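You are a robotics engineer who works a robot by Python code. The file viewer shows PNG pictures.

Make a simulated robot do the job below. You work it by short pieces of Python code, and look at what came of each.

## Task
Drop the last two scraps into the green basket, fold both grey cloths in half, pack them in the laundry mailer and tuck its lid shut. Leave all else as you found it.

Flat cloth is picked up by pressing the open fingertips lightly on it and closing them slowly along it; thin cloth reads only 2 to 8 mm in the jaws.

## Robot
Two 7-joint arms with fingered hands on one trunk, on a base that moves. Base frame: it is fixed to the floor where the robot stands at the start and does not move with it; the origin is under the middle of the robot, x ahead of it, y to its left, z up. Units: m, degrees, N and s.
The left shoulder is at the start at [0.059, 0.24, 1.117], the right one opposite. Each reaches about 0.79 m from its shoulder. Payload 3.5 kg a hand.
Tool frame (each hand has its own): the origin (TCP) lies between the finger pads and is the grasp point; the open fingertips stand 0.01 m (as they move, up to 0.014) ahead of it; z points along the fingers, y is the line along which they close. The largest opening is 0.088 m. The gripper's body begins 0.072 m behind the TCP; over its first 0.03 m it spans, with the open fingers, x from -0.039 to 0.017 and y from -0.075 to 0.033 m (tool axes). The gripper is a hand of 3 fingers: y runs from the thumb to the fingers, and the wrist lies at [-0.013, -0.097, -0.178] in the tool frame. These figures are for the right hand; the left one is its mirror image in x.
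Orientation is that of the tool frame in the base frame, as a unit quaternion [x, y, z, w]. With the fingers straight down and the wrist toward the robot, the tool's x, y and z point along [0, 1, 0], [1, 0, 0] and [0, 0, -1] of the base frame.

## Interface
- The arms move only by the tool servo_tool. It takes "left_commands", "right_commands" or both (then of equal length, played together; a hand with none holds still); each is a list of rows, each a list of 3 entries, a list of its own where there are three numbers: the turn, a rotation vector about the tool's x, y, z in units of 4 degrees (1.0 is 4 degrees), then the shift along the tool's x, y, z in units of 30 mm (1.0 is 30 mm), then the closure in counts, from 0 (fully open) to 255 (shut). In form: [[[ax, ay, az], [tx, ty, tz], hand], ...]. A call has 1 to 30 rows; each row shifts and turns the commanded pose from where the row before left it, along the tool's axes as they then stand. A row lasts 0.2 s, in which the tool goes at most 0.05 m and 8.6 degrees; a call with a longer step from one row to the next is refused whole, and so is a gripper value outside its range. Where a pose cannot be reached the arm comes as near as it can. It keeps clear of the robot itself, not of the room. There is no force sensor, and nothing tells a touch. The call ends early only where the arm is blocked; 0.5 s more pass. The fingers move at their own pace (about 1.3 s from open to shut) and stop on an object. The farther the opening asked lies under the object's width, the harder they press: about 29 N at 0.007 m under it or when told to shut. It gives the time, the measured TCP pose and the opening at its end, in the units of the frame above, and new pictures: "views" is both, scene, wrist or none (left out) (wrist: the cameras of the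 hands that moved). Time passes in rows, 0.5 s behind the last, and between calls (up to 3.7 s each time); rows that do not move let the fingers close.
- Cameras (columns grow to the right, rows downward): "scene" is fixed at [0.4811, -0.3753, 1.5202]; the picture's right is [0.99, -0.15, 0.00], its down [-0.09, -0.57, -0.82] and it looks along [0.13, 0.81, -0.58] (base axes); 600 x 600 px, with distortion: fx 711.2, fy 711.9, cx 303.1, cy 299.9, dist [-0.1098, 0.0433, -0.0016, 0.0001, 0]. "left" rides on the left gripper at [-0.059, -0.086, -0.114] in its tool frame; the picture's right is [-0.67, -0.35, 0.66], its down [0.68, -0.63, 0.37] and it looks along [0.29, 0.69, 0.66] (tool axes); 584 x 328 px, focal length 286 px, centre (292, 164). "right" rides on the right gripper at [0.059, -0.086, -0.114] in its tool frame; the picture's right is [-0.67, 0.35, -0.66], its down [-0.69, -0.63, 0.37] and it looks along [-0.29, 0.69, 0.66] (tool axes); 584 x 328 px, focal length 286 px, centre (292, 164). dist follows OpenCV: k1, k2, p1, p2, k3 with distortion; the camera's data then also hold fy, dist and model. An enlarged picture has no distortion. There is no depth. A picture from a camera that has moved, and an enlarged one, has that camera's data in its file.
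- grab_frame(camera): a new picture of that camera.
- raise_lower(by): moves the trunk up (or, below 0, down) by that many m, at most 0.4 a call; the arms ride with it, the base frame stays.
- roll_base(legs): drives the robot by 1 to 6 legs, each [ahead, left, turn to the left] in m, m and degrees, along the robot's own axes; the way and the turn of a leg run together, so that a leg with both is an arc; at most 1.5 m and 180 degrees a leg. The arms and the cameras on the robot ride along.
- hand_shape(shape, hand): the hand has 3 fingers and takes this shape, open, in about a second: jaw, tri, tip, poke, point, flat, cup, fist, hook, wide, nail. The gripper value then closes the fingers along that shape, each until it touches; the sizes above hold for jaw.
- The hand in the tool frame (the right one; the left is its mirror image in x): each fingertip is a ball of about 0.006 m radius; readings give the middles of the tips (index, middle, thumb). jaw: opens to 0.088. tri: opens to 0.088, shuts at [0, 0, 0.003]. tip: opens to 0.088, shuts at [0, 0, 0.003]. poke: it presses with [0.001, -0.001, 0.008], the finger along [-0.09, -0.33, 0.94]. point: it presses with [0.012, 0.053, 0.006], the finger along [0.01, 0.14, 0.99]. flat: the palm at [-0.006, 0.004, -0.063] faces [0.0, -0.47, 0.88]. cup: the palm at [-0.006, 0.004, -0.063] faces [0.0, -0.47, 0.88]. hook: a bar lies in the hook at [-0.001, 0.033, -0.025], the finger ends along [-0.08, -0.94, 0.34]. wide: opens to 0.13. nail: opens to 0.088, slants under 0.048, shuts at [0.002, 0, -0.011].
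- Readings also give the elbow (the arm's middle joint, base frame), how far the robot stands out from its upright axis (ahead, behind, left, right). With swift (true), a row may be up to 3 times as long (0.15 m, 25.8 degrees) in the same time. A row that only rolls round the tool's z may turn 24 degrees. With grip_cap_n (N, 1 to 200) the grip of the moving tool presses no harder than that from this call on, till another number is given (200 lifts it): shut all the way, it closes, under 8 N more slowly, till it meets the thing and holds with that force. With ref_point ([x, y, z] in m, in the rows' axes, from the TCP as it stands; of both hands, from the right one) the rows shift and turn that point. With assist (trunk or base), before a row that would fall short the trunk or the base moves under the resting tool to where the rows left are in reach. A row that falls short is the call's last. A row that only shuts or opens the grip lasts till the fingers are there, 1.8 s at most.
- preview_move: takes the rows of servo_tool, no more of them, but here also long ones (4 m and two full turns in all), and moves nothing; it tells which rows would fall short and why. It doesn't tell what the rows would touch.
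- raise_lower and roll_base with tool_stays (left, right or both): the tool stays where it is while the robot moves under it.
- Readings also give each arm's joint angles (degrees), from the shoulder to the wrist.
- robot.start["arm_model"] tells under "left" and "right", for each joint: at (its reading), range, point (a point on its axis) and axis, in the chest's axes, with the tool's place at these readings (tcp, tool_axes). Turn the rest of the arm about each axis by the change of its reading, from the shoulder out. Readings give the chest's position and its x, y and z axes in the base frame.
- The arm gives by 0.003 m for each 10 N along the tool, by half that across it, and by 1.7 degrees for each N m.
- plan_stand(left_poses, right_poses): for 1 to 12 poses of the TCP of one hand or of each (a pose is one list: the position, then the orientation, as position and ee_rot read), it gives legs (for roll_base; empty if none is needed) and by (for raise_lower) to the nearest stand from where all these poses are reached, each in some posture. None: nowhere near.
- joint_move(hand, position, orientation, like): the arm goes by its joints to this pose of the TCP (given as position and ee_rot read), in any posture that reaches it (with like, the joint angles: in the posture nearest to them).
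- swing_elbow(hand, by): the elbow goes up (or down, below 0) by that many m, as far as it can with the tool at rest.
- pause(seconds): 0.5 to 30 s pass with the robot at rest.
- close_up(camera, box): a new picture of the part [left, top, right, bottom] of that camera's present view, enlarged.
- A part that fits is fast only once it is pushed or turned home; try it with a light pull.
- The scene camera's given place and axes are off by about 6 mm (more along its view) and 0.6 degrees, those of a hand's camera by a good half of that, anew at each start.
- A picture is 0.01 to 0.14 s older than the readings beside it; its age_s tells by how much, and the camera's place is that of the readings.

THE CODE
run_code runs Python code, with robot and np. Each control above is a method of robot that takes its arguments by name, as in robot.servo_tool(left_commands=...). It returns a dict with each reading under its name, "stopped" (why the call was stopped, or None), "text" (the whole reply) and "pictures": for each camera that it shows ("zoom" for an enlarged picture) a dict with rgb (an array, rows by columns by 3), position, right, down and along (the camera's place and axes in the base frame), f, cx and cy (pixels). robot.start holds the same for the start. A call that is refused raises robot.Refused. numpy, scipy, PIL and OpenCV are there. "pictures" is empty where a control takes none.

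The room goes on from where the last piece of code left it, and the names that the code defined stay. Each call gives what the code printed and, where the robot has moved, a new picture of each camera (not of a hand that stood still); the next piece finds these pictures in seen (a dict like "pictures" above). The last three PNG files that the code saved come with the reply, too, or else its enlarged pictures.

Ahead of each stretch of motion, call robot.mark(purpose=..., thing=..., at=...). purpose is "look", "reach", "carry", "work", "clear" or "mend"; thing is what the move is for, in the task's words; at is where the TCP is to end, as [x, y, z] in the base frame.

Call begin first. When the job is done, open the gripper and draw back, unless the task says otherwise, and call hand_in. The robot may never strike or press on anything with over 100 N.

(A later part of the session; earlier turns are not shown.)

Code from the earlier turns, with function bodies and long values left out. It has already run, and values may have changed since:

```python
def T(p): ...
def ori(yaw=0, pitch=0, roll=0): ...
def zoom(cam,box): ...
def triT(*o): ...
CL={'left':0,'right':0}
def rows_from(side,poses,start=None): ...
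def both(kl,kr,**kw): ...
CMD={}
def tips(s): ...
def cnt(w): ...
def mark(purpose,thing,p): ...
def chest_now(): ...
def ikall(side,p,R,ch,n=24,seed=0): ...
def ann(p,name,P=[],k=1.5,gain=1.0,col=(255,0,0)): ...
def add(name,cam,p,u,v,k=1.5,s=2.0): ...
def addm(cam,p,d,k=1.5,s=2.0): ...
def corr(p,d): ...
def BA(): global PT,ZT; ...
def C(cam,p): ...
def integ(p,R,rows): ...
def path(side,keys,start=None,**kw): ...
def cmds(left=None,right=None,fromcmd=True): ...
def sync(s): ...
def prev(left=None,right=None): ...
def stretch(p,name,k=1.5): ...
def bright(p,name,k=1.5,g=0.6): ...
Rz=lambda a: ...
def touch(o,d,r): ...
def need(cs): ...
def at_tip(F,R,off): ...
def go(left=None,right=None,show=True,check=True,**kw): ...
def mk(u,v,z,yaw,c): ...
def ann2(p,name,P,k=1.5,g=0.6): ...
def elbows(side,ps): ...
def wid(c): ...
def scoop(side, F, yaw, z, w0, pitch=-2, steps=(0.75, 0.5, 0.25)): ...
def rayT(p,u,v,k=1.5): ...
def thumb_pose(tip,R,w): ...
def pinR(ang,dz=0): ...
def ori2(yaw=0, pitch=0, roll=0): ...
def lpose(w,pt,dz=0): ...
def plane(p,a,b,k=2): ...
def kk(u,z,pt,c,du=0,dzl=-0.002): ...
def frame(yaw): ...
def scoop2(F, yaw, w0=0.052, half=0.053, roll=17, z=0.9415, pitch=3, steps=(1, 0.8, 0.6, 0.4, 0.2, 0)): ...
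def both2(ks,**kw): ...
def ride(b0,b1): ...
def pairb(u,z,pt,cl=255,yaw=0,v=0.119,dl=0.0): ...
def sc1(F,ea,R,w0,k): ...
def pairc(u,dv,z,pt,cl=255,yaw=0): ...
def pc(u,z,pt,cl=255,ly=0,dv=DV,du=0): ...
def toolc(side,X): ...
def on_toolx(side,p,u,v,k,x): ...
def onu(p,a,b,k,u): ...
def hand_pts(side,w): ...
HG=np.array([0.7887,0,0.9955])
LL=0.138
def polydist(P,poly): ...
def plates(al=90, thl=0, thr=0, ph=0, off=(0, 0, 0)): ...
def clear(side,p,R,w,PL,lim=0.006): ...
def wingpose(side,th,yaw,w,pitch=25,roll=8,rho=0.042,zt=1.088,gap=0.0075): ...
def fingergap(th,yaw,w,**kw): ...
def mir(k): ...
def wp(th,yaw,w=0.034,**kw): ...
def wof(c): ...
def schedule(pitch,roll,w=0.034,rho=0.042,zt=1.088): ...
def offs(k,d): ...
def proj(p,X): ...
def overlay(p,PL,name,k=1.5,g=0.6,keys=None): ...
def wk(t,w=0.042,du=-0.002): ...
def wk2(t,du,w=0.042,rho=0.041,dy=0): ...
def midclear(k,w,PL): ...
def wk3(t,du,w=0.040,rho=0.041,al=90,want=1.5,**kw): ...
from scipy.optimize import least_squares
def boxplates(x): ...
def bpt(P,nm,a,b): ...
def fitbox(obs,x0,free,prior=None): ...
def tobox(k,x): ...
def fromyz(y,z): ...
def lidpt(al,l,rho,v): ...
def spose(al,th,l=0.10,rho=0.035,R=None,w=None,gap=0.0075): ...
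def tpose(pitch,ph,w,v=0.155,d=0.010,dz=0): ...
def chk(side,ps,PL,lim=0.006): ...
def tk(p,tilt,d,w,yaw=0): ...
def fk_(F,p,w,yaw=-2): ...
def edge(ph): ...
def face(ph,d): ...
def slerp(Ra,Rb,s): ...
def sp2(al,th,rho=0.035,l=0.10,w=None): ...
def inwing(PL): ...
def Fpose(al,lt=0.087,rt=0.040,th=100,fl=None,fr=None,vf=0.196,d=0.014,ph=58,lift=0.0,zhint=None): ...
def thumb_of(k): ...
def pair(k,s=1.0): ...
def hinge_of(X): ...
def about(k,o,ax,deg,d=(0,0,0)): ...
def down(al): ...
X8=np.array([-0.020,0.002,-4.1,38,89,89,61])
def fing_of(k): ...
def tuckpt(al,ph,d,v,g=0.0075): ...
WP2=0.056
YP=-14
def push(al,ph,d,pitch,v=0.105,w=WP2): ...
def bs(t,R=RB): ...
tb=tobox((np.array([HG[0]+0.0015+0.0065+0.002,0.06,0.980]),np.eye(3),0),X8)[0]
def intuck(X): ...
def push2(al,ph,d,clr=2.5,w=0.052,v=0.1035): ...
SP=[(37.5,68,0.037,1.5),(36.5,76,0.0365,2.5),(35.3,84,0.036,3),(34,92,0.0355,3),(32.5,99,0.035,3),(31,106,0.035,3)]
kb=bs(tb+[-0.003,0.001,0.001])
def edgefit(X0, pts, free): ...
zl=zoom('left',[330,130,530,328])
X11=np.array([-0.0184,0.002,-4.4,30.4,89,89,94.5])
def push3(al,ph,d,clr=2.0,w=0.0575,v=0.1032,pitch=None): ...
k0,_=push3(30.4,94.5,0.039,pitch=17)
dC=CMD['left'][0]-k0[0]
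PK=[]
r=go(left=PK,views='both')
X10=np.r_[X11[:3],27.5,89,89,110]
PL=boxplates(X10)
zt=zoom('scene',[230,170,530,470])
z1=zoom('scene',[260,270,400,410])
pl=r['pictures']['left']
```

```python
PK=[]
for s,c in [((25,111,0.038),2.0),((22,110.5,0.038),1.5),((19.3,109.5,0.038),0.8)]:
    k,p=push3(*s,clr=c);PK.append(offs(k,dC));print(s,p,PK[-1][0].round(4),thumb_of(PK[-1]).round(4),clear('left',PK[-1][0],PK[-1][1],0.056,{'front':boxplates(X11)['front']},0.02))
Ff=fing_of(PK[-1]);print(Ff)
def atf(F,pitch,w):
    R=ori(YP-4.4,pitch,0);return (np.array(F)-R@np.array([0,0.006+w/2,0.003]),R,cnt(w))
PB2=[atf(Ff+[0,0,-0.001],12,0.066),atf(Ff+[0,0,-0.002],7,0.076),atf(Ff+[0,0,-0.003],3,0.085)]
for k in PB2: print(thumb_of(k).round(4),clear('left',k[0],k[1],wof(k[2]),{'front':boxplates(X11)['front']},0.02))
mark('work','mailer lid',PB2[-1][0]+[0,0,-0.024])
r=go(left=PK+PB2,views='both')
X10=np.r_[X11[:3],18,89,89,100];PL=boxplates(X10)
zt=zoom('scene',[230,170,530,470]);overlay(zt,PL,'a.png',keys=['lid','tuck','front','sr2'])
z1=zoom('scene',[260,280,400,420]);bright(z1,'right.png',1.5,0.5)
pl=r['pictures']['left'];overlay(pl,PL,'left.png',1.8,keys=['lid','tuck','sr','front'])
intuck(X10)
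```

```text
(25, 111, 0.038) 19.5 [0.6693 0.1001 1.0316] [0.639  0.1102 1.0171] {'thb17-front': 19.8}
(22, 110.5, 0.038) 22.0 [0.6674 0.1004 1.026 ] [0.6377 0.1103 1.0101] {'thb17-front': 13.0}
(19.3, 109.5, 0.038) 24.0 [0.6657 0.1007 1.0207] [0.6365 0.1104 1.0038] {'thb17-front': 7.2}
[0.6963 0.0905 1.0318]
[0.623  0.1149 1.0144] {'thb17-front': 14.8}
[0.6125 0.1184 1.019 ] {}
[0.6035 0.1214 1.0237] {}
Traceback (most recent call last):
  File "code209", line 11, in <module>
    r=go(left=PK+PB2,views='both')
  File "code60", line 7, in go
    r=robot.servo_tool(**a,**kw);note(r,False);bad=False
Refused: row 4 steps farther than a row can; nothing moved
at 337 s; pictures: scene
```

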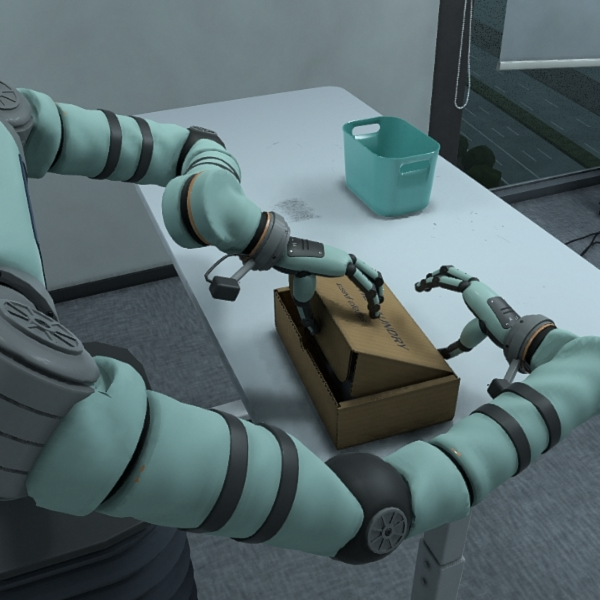

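```python
PB2=[atf(Ff+[0,0,-0.001],17,0.066),atf(Ff+[0,0,-0.002],12,0.076),atf(Ff+[0,0,-0.003],9,0.085)]
for k in PB2: print(thumb_of(k).round(4),clear('left',k[0],k[1],wof(k[2]),{'front':boxplates(X11)['front']},0.02))
r=go(left=PK+PB2,views='both')
X10=np.r_[X11[:3],18,89,89,100];PL=boxplates(X10)
zt=zoom('scene',[230,170,530,470]);overlay(zt,PL,'a.png',keys=['lid','tuck','front','sr2'])
z1=zoom('scene',[260,280,400,420]);bright(z1,'right.png',1.5,0.5)
pl=r['pictures']['left'];overlay(pl,PL,'left.png',1.8,keys=['lid','tuck','sr','front'])
intuck(X10)
```

```text
[0.6247 0.1144 1.0077] {'thb17-front': 8.0}
[0.6137 0.118  1.0113] {'thb17-front': 15.9}
[0.6045 0.1211 1.0135] {}
left p [0.6516 0.1045 1.0229] ypr [-18.5   9.1  -0.1] w 0.0804 err [ 1.1 -1.3 -1.3] 0.2 q [62.8, 28.9, -62.1, 132.0, 70.3, -127.8, 121.9] el [0.59 0.43 1.1 ] 
   tips [[0.6959, 0.0836, 1.029], [0.705, 0.0958, 1.0281], [0.6051, 0.1198, 1.0134]]
thumb v,d,gap 0.1106 0.0291 -0.0298
fingers v,l,gap [[0.0815, 0.0783, -0.0097], [0.0943, 0.0703, -0.0114]]
at 338 s; pictures: scene, left, a.png, right.png, left.png
```

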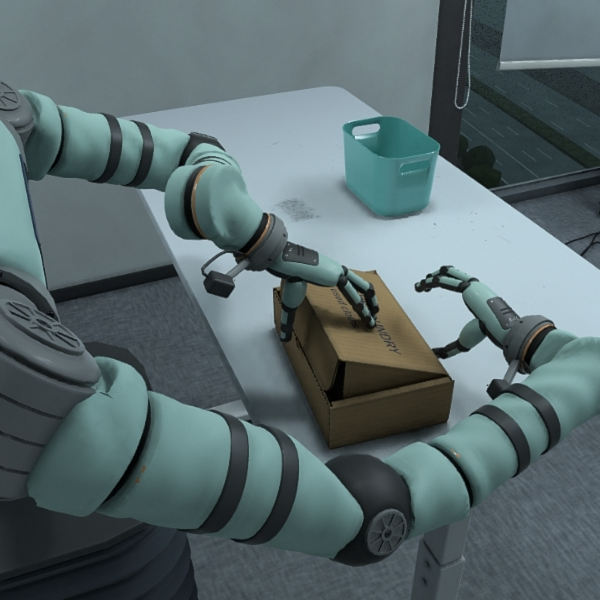

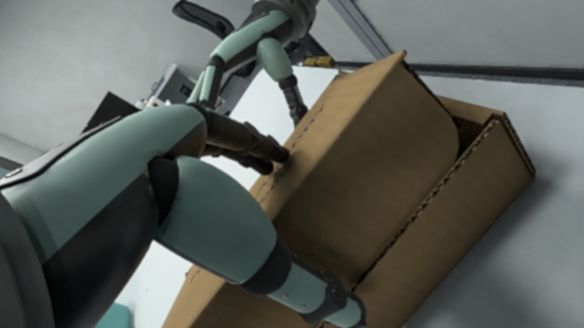

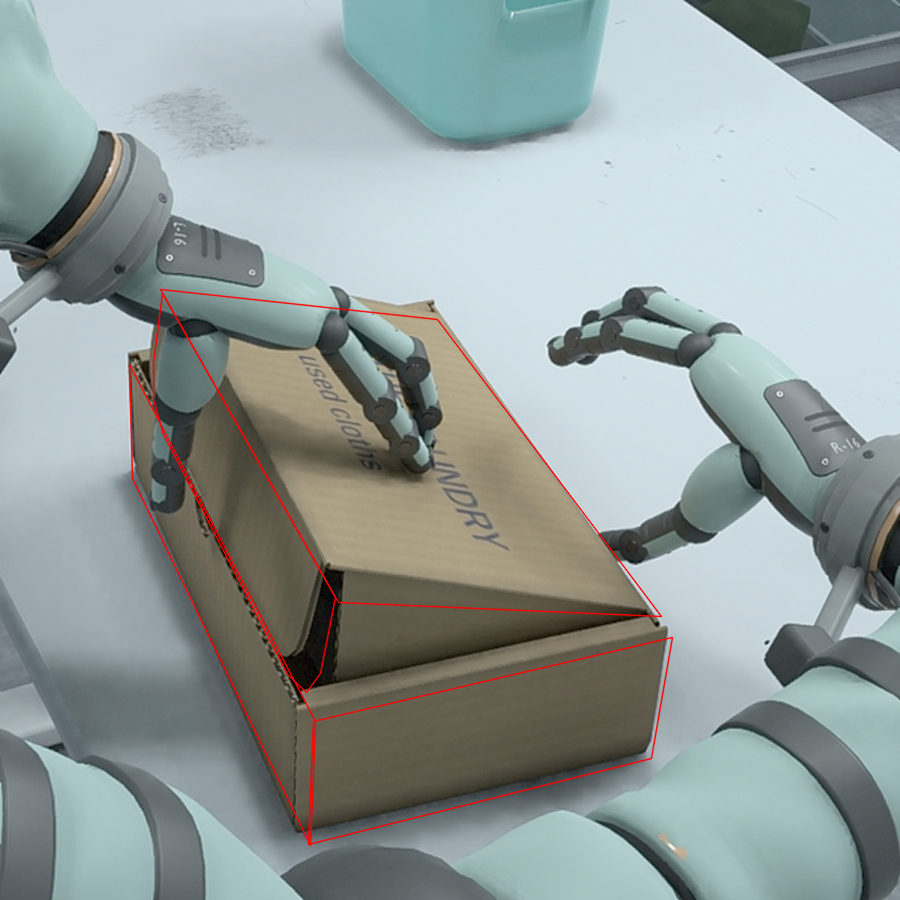

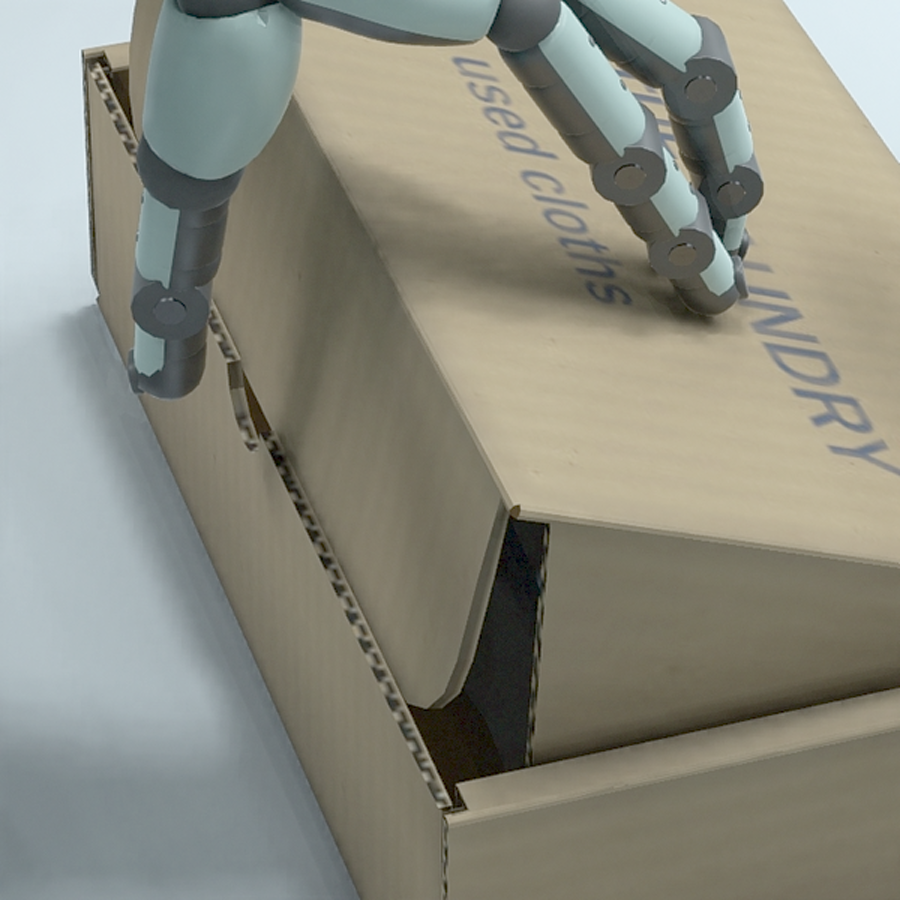

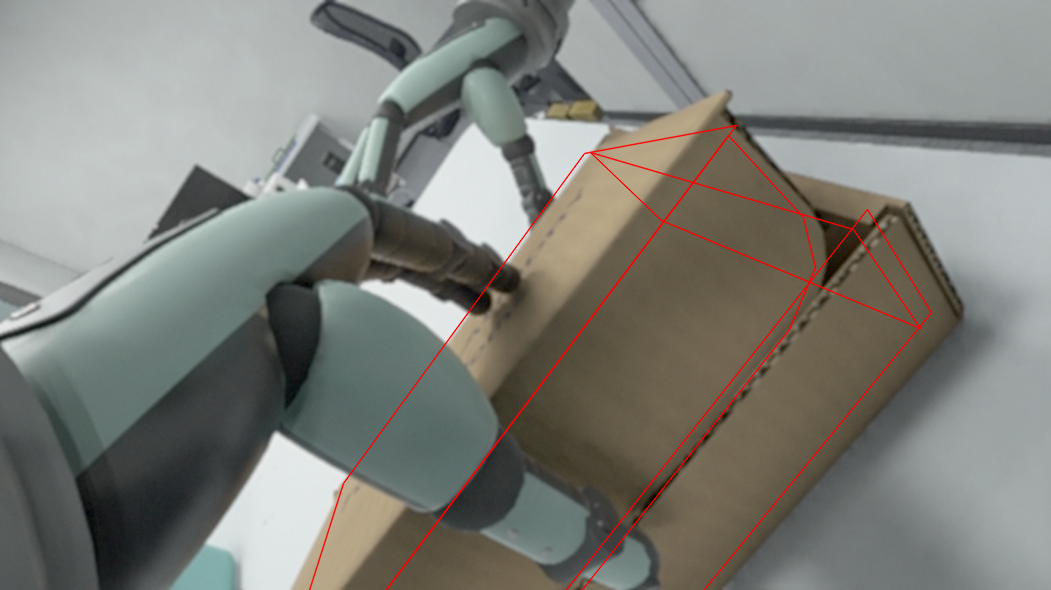

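```python
F0=fing_of((CMD['left'][0],CMD['left'][1],CL['left']));print(F0)
PD=[atf(F0+[-0.002*s,0,-0.026*s],9-3*s,0.085) for s in (0.2,0.4,0.6,0.8,1.0)]
print(thumb_of(PD[-1]))
r=go(left=PD,views='both')
z1=zoom('scene',[260,260,470,470]);bright(z1,'a.png',1.5,0.5)
pl=r['pictures']['left'];bright(pl,'left.png',1.8,0.6)
pr=robot.grab_frame(camera='right')['pictures']['right'];bright(pr,'right.png',1.8,0.6)
```

```text
[0.6963 0.0905 1.0288]
[0.6019 0.1213 0.9926]
left p [0.6477 0.1045 1.0018] ypr [-18.5   6.7   0. ] w 0.0801 err [-0.6 -1.4  1.1] 0.7 q [60.7, 28.8, -63.7, 130.2, 67.9, -124.6, 119.4] el [0.59 0.43 1.1 ] 
   tips [[0.6908, 0.0847, 1.0042], [0.6963, 0.0981, 1.0045], [0.6009, 0.1199, 0.9944]]
at 340 s; pictures: scene, left, a.png, left.png, right.png
```

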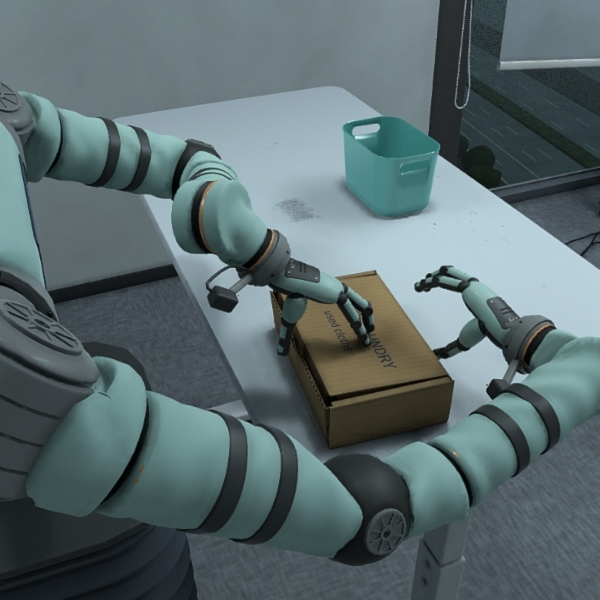

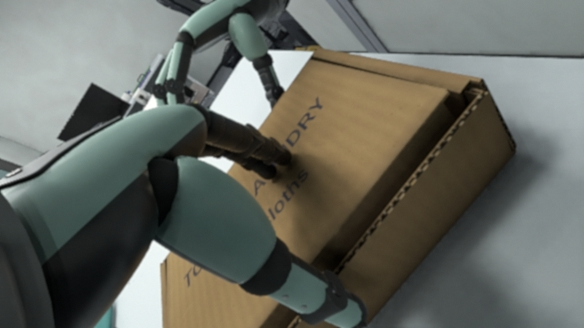

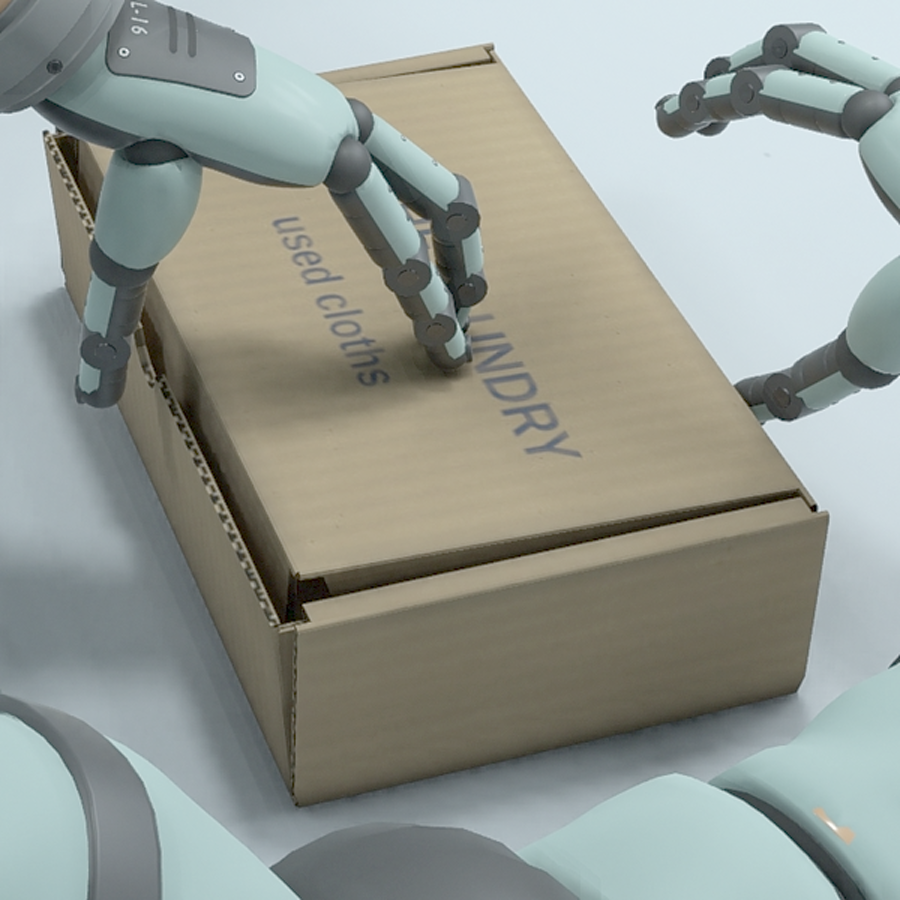

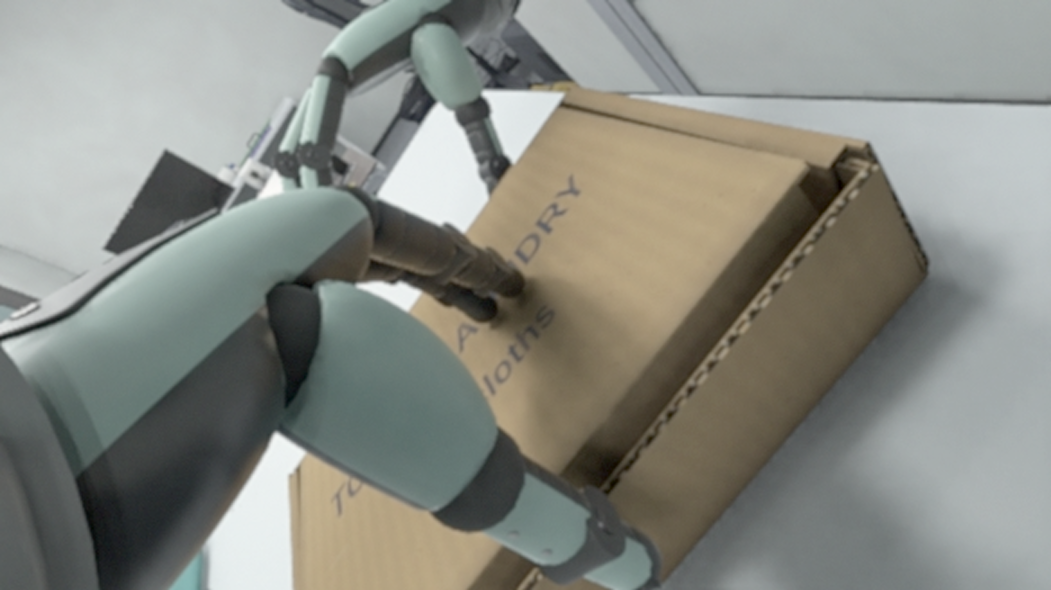

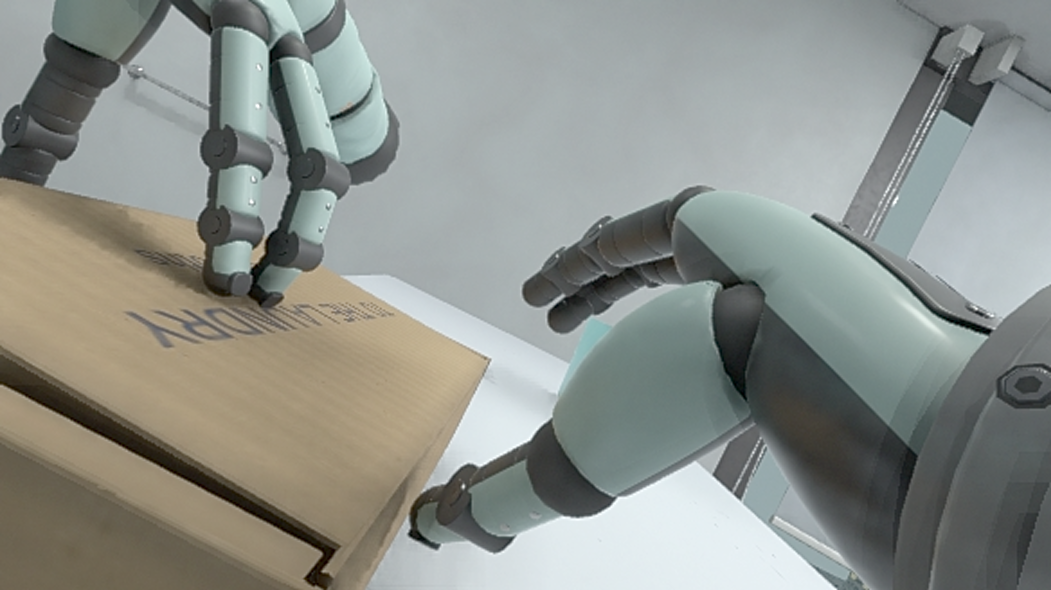

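```python
PD=[atf(F0+[-0.002,0,-0.026-d],6,0.085) for d in (0.0025,0.005)]
r=go(left=PD,views='both')
z1=zoom('scene',[260,260,470,470]);bright(z1,'a.png',1.5,0.5)
z2=zoom('scene',[305,365,385,445]);bright(z2,'right.png',1.5,0.5)
pl=r['pictures']['left'];bright(pl,'left.png',1.8,0.6)
```

```text
left p [0.6478 0.1046 0.9964] ypr [-18.5   6.7   0. ] w 0.0814 err [-0.5 -1.2  0.7] 0.7 q [60.2, 28.8, -64.2, 129.9, 66.6, -123.8, 118.8] el [0.58 0.43 1.09] 
   tips [[0.6919, 0.0851, 0.9989], [0.6965, 0.0975, 0.9981], [0.601, 0.1201, 0.989]]
at 341 s; pictures: scene, left, a.png, right.png, left.png
```

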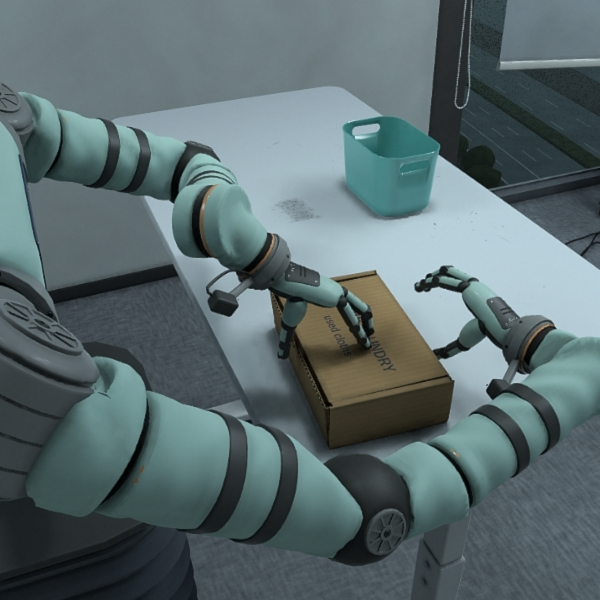

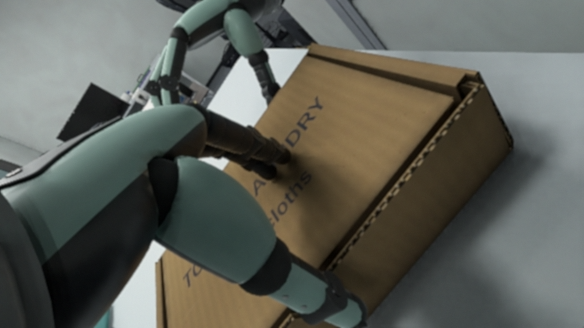

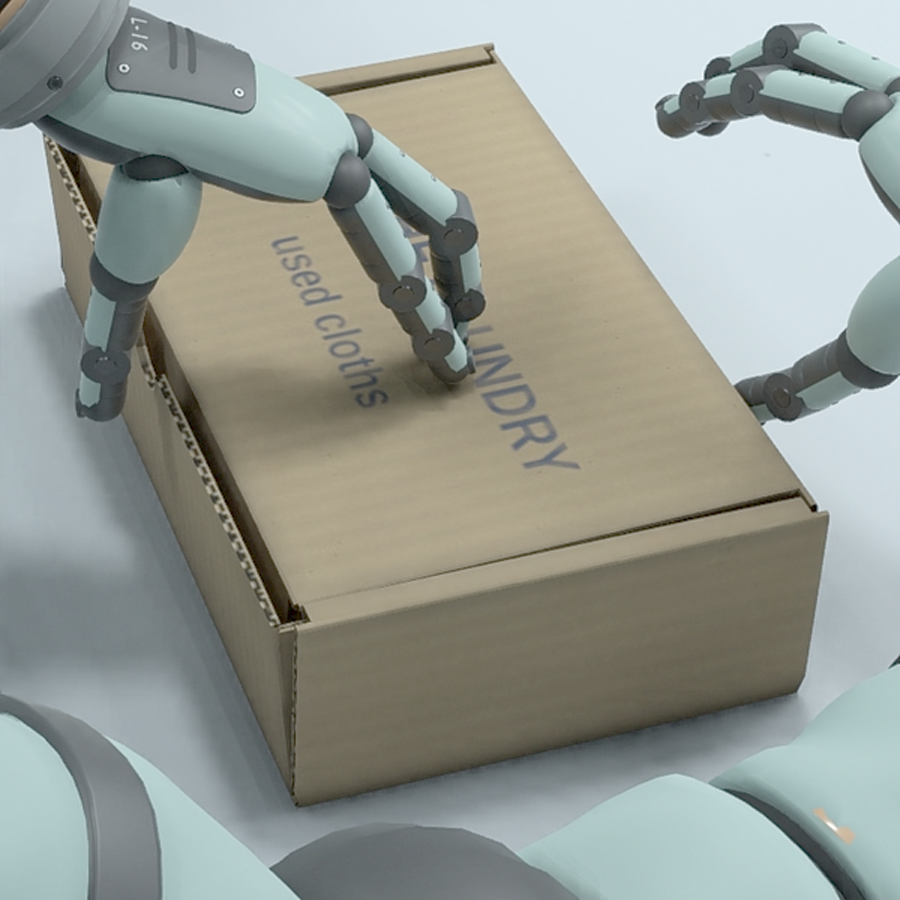

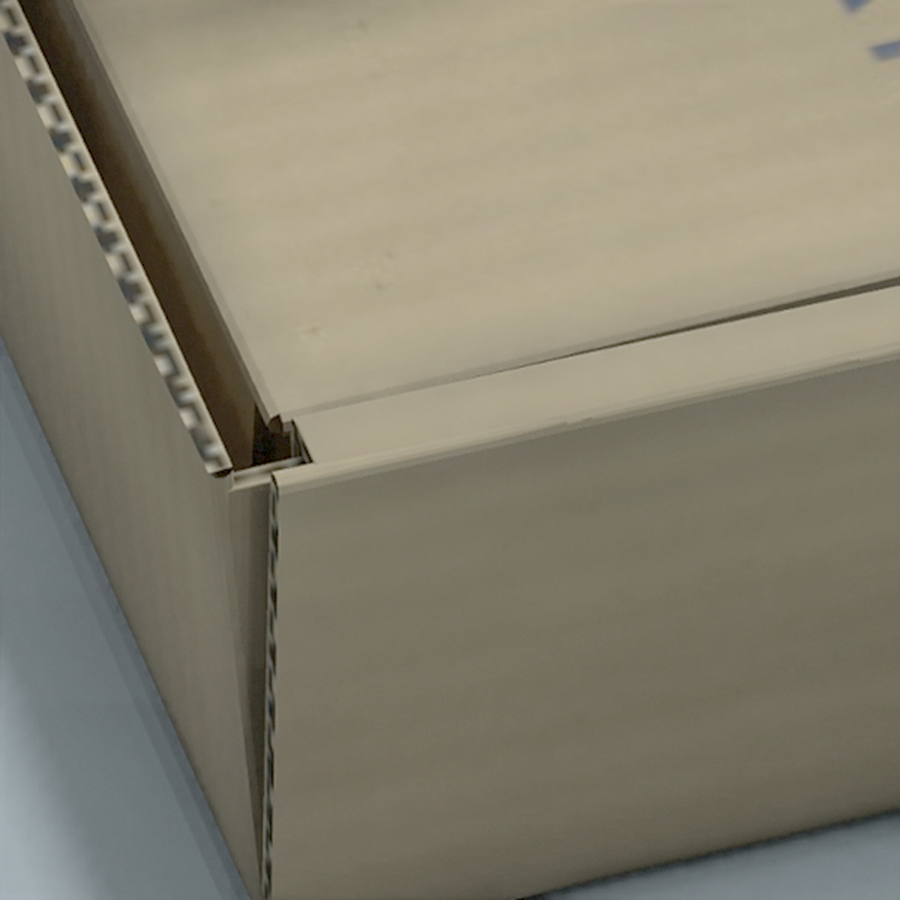

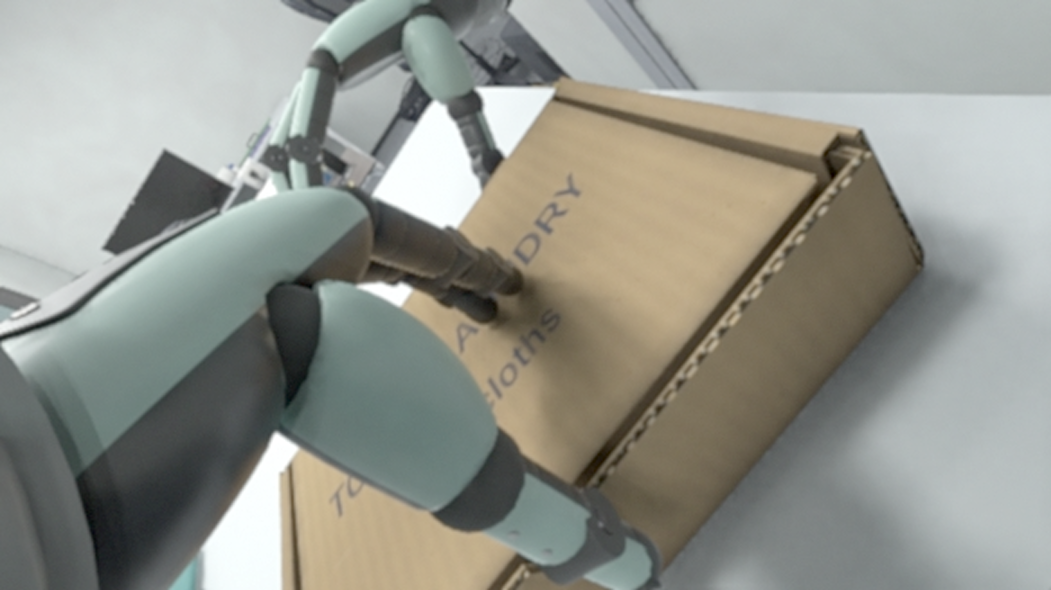

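```python
k=(CMD['left'][0],CMD['left'][1],CL['left'])
PU=[offs(k,(0,0,d)) for d in (0.005,0.012,0.024,0.04)]
mark('clear','mailer lid',PU[-1][0])
r=go(left=PU,views='both')
z1=zoom('scene',[260,260,470,470]);bright(z1,'a.png',1.5,0.5)
z2=zoom('scene',[305,365,385,445]);bright(z2,'right.png',1.5,0.5)
pl=r['pictures']['left'];bright(pl,'left.png',1.8,0.6)
```

```text
left p [0.6479 0.1069 1.0346] ypr [-18.6   6.3   0.1] w 0.0809 err [-0.4  1.1 -1.1] 0.4 q [65.4, 29.1, -60.3, 131.6, 78.0, -130.1, 124.0] el [0.6  0.43 1.12] 
   tips [[0.6919, 0.0872, 1.0368], [0.6975, 0.1008, 1.0365], [0.6011, 0.1225, 1.0275]]
at 342 s; pictures: scene, left, a.png, right.png, left.png
```

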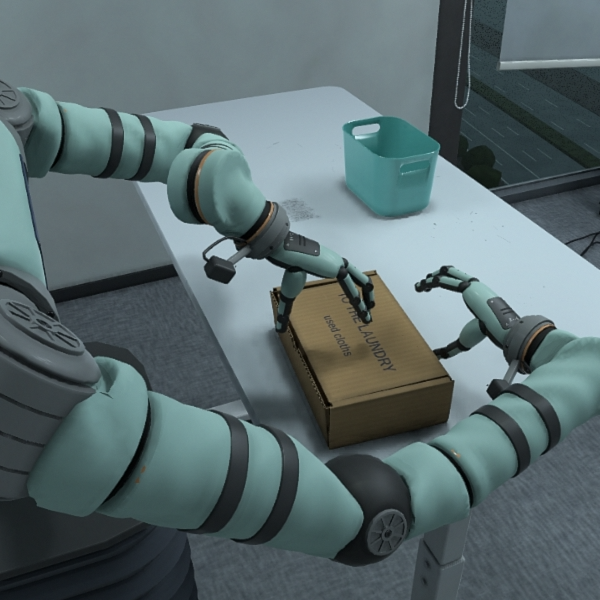

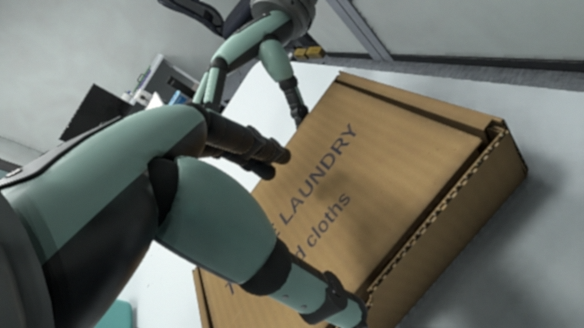

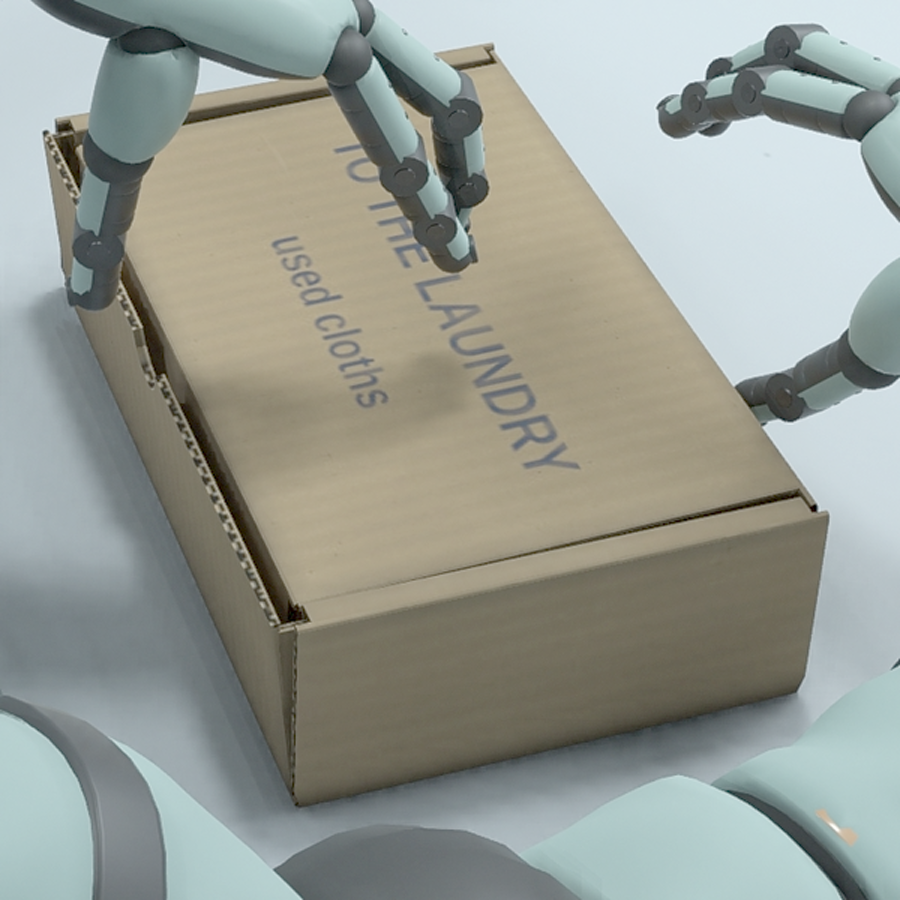

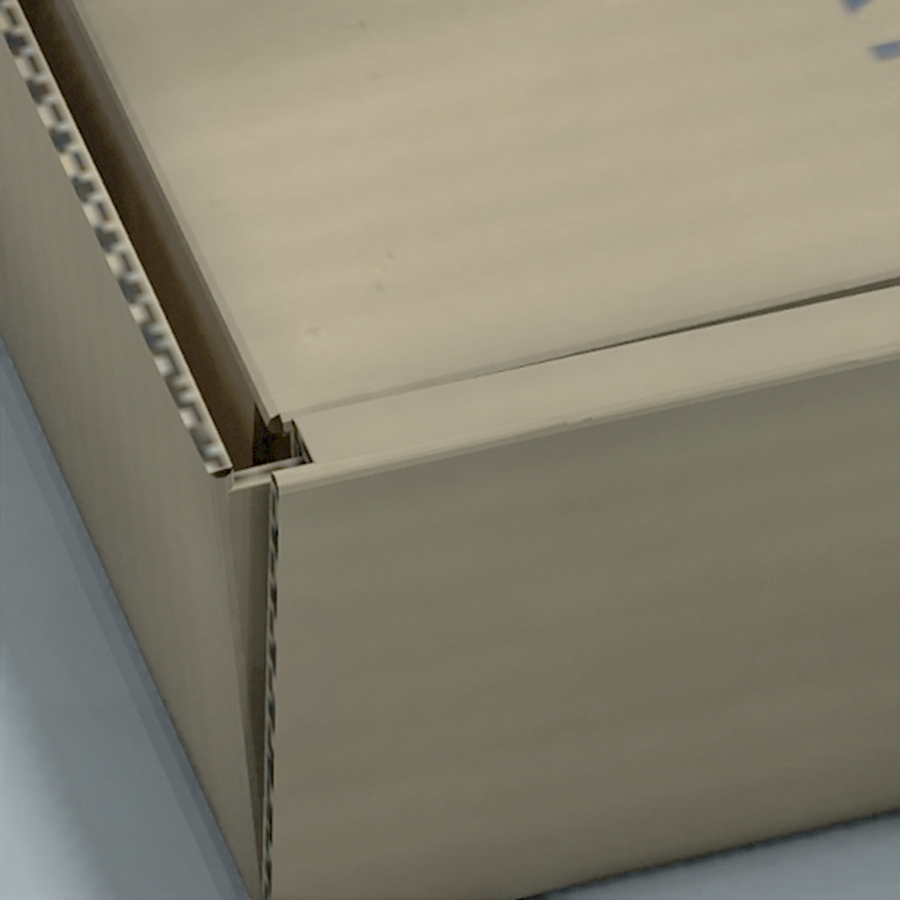

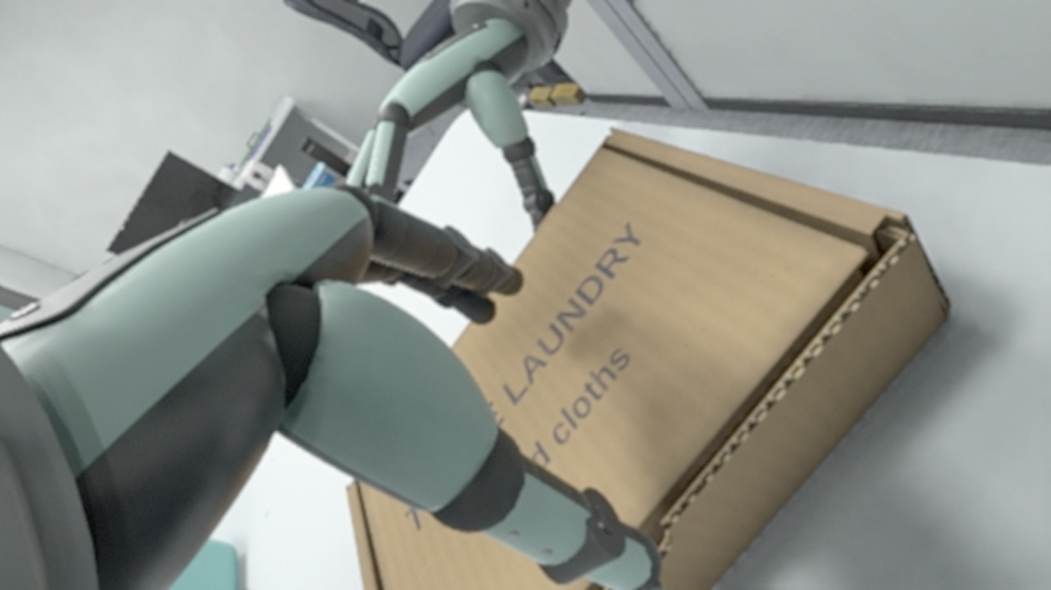

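```python
def att(Tt,pitch,w=0.085):
    R=ori(YP-4.4,pitch,0);return (np.array(Tt)-R@np.array([0,-0.007-w/2,0.003]),R,cnt(w))
kk=[att((0.598,0.105,1.012),11),att((0.597,0.088,0.996),16),att((0.600,0.078,0.986),20),att((0.607,0.075,0.984),20),att((0.613,0.075,0.984),20),att((0.6165,0.075,0.984),20),att((0.6185,0.075,0.984),20)]
PLc=boxplates([-0.023,0.002,-6,0,89,89,90]);chk('left',kk[:3],{'lid':PLc['lid'],'front':PLc['front']},0.012)
mark('work','mailer front wall',kk[-1][0])
r=go(left=kk,views='both')
z1=zoom('scene',[260,260,470,470]);bright(z1,'a.png',1.5,0.5)
z2=zoom('scene',[305,365,385,445]);bright(z2,'right.png',1.5,0.5)
pl=r['pictures']['left'];bright(pl,'left.png',1.8,0.6)
print(tips('right')[2])
```

```text
left 2 [0.643 0.064 1.006] {'thb17-front': 11.0}
left p [0.6619 0.059  1.0029] ypr [-18.3  20.   -0. ] w 0.0862 err [ 0.2 -1.6 -0.8] 0.1 q [63.4, 22.9, -72.5, 126.0, 48.7, -121.3, 122.8] el [0.59 0.39 1.09] 
   tips [[0.7043, 0.0401, 1.0164], [0.7098, 0.0538, 1.0164], [0.6153, 0.0732, 0.9838]]
[0.7744 0.0567 0.9797]
at 344 s; pictures: scene, left, a.png, right.png, left.png
```

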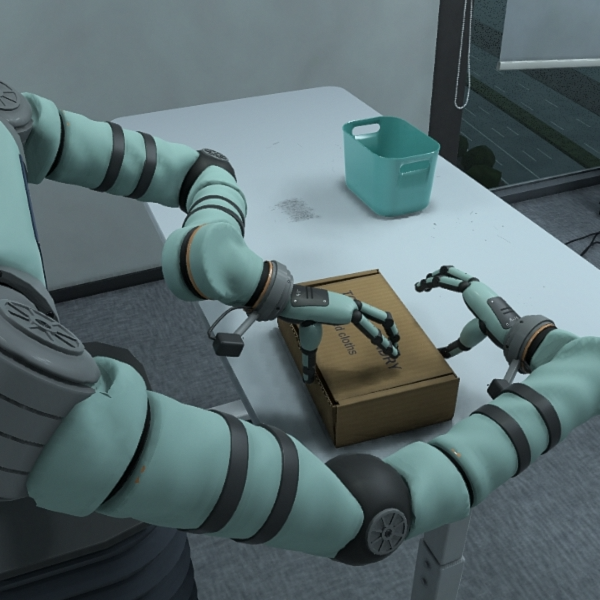

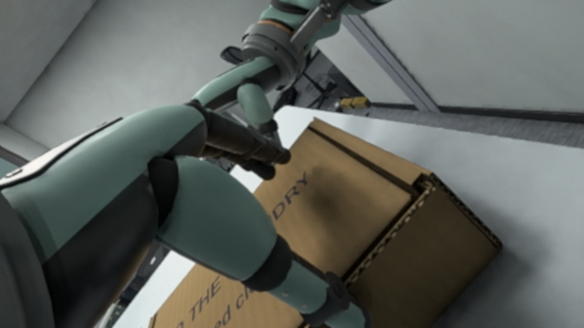

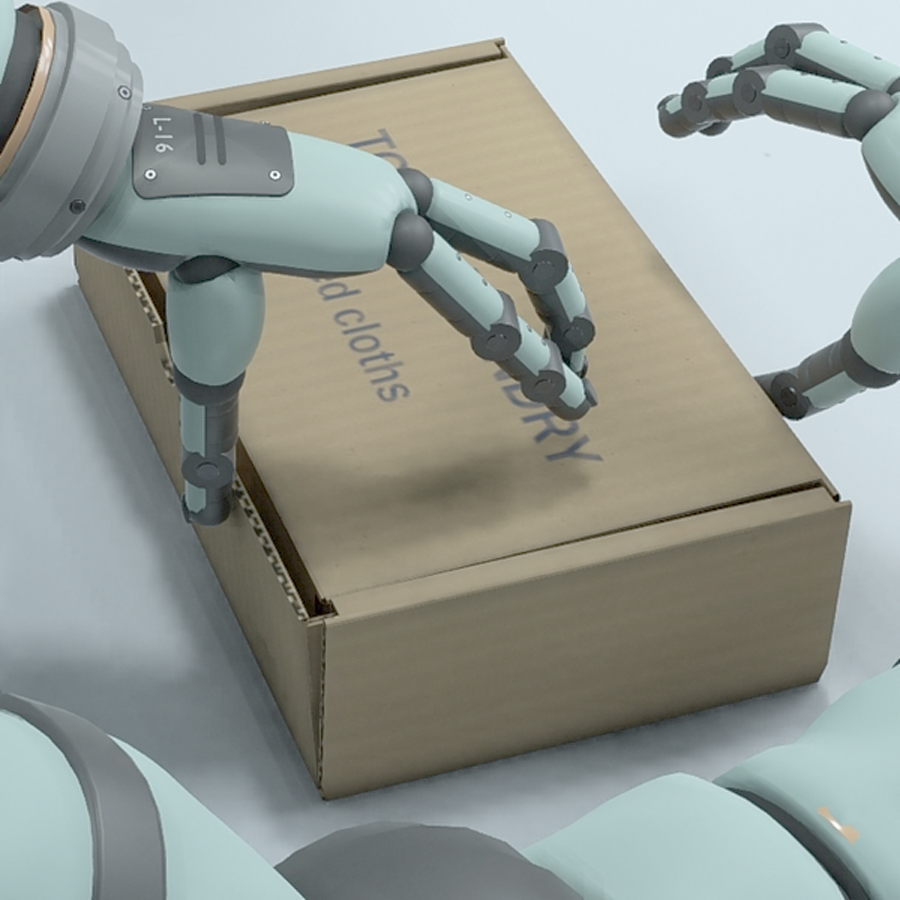

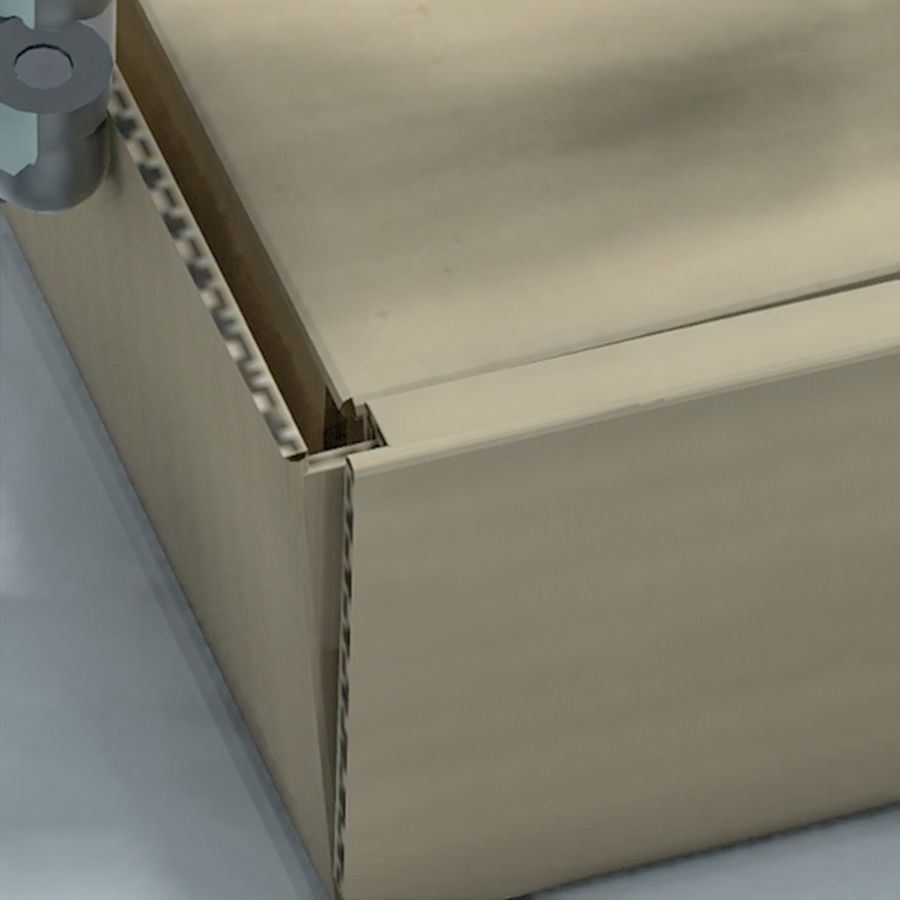

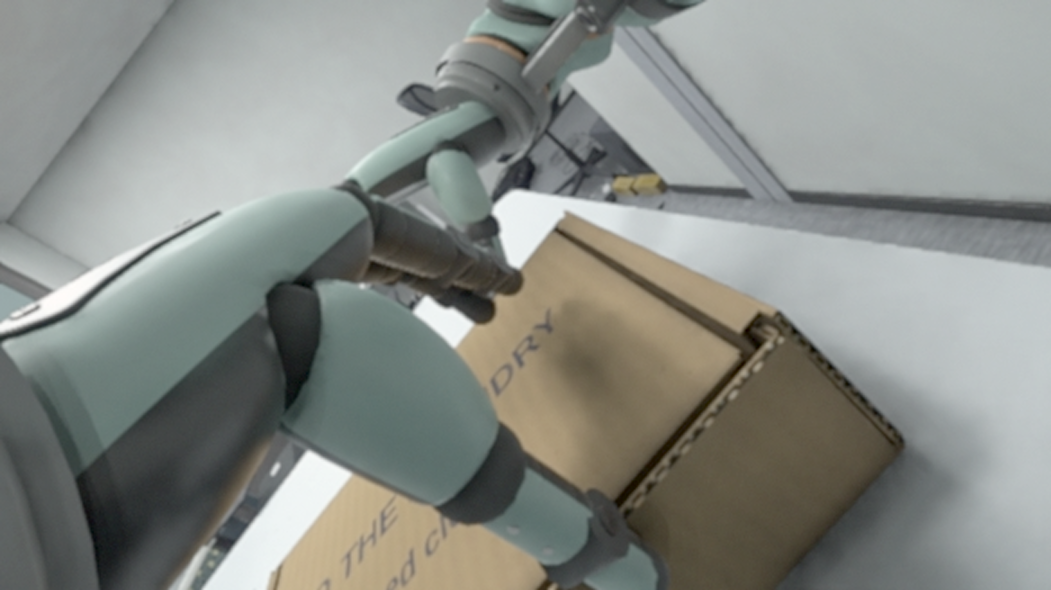

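```python
r=go(left=[att((0.6207,0.0748,0.9845),20),att((0.623,0.0746,0.985),20)],views='both')
z2=zoom('scene',[305,365,385,445]);bright(z2,'right.png',1.5,0.5)
print(tips('right')[2])
```

```text
left p [0.6651 0.0601 1.0017] ypr [-18.3  19.9  -0. ] w 0.0808 err [-1.1 -0.1 -3. ] 0.1 q [64.2, 23.3, -72.9, 125.5, 48.9, -120.2, 122.9] el [0.6 0.4 1.1] 
   tips [[0.7075, 0.0412, 1.0151], [0.713, 0.0549, 1.015], [0.6206, 0.0747, 0.9837]]
[0.7765 0.0555 0.9796]
at 345 s; pictures: scene, left, right.png
```

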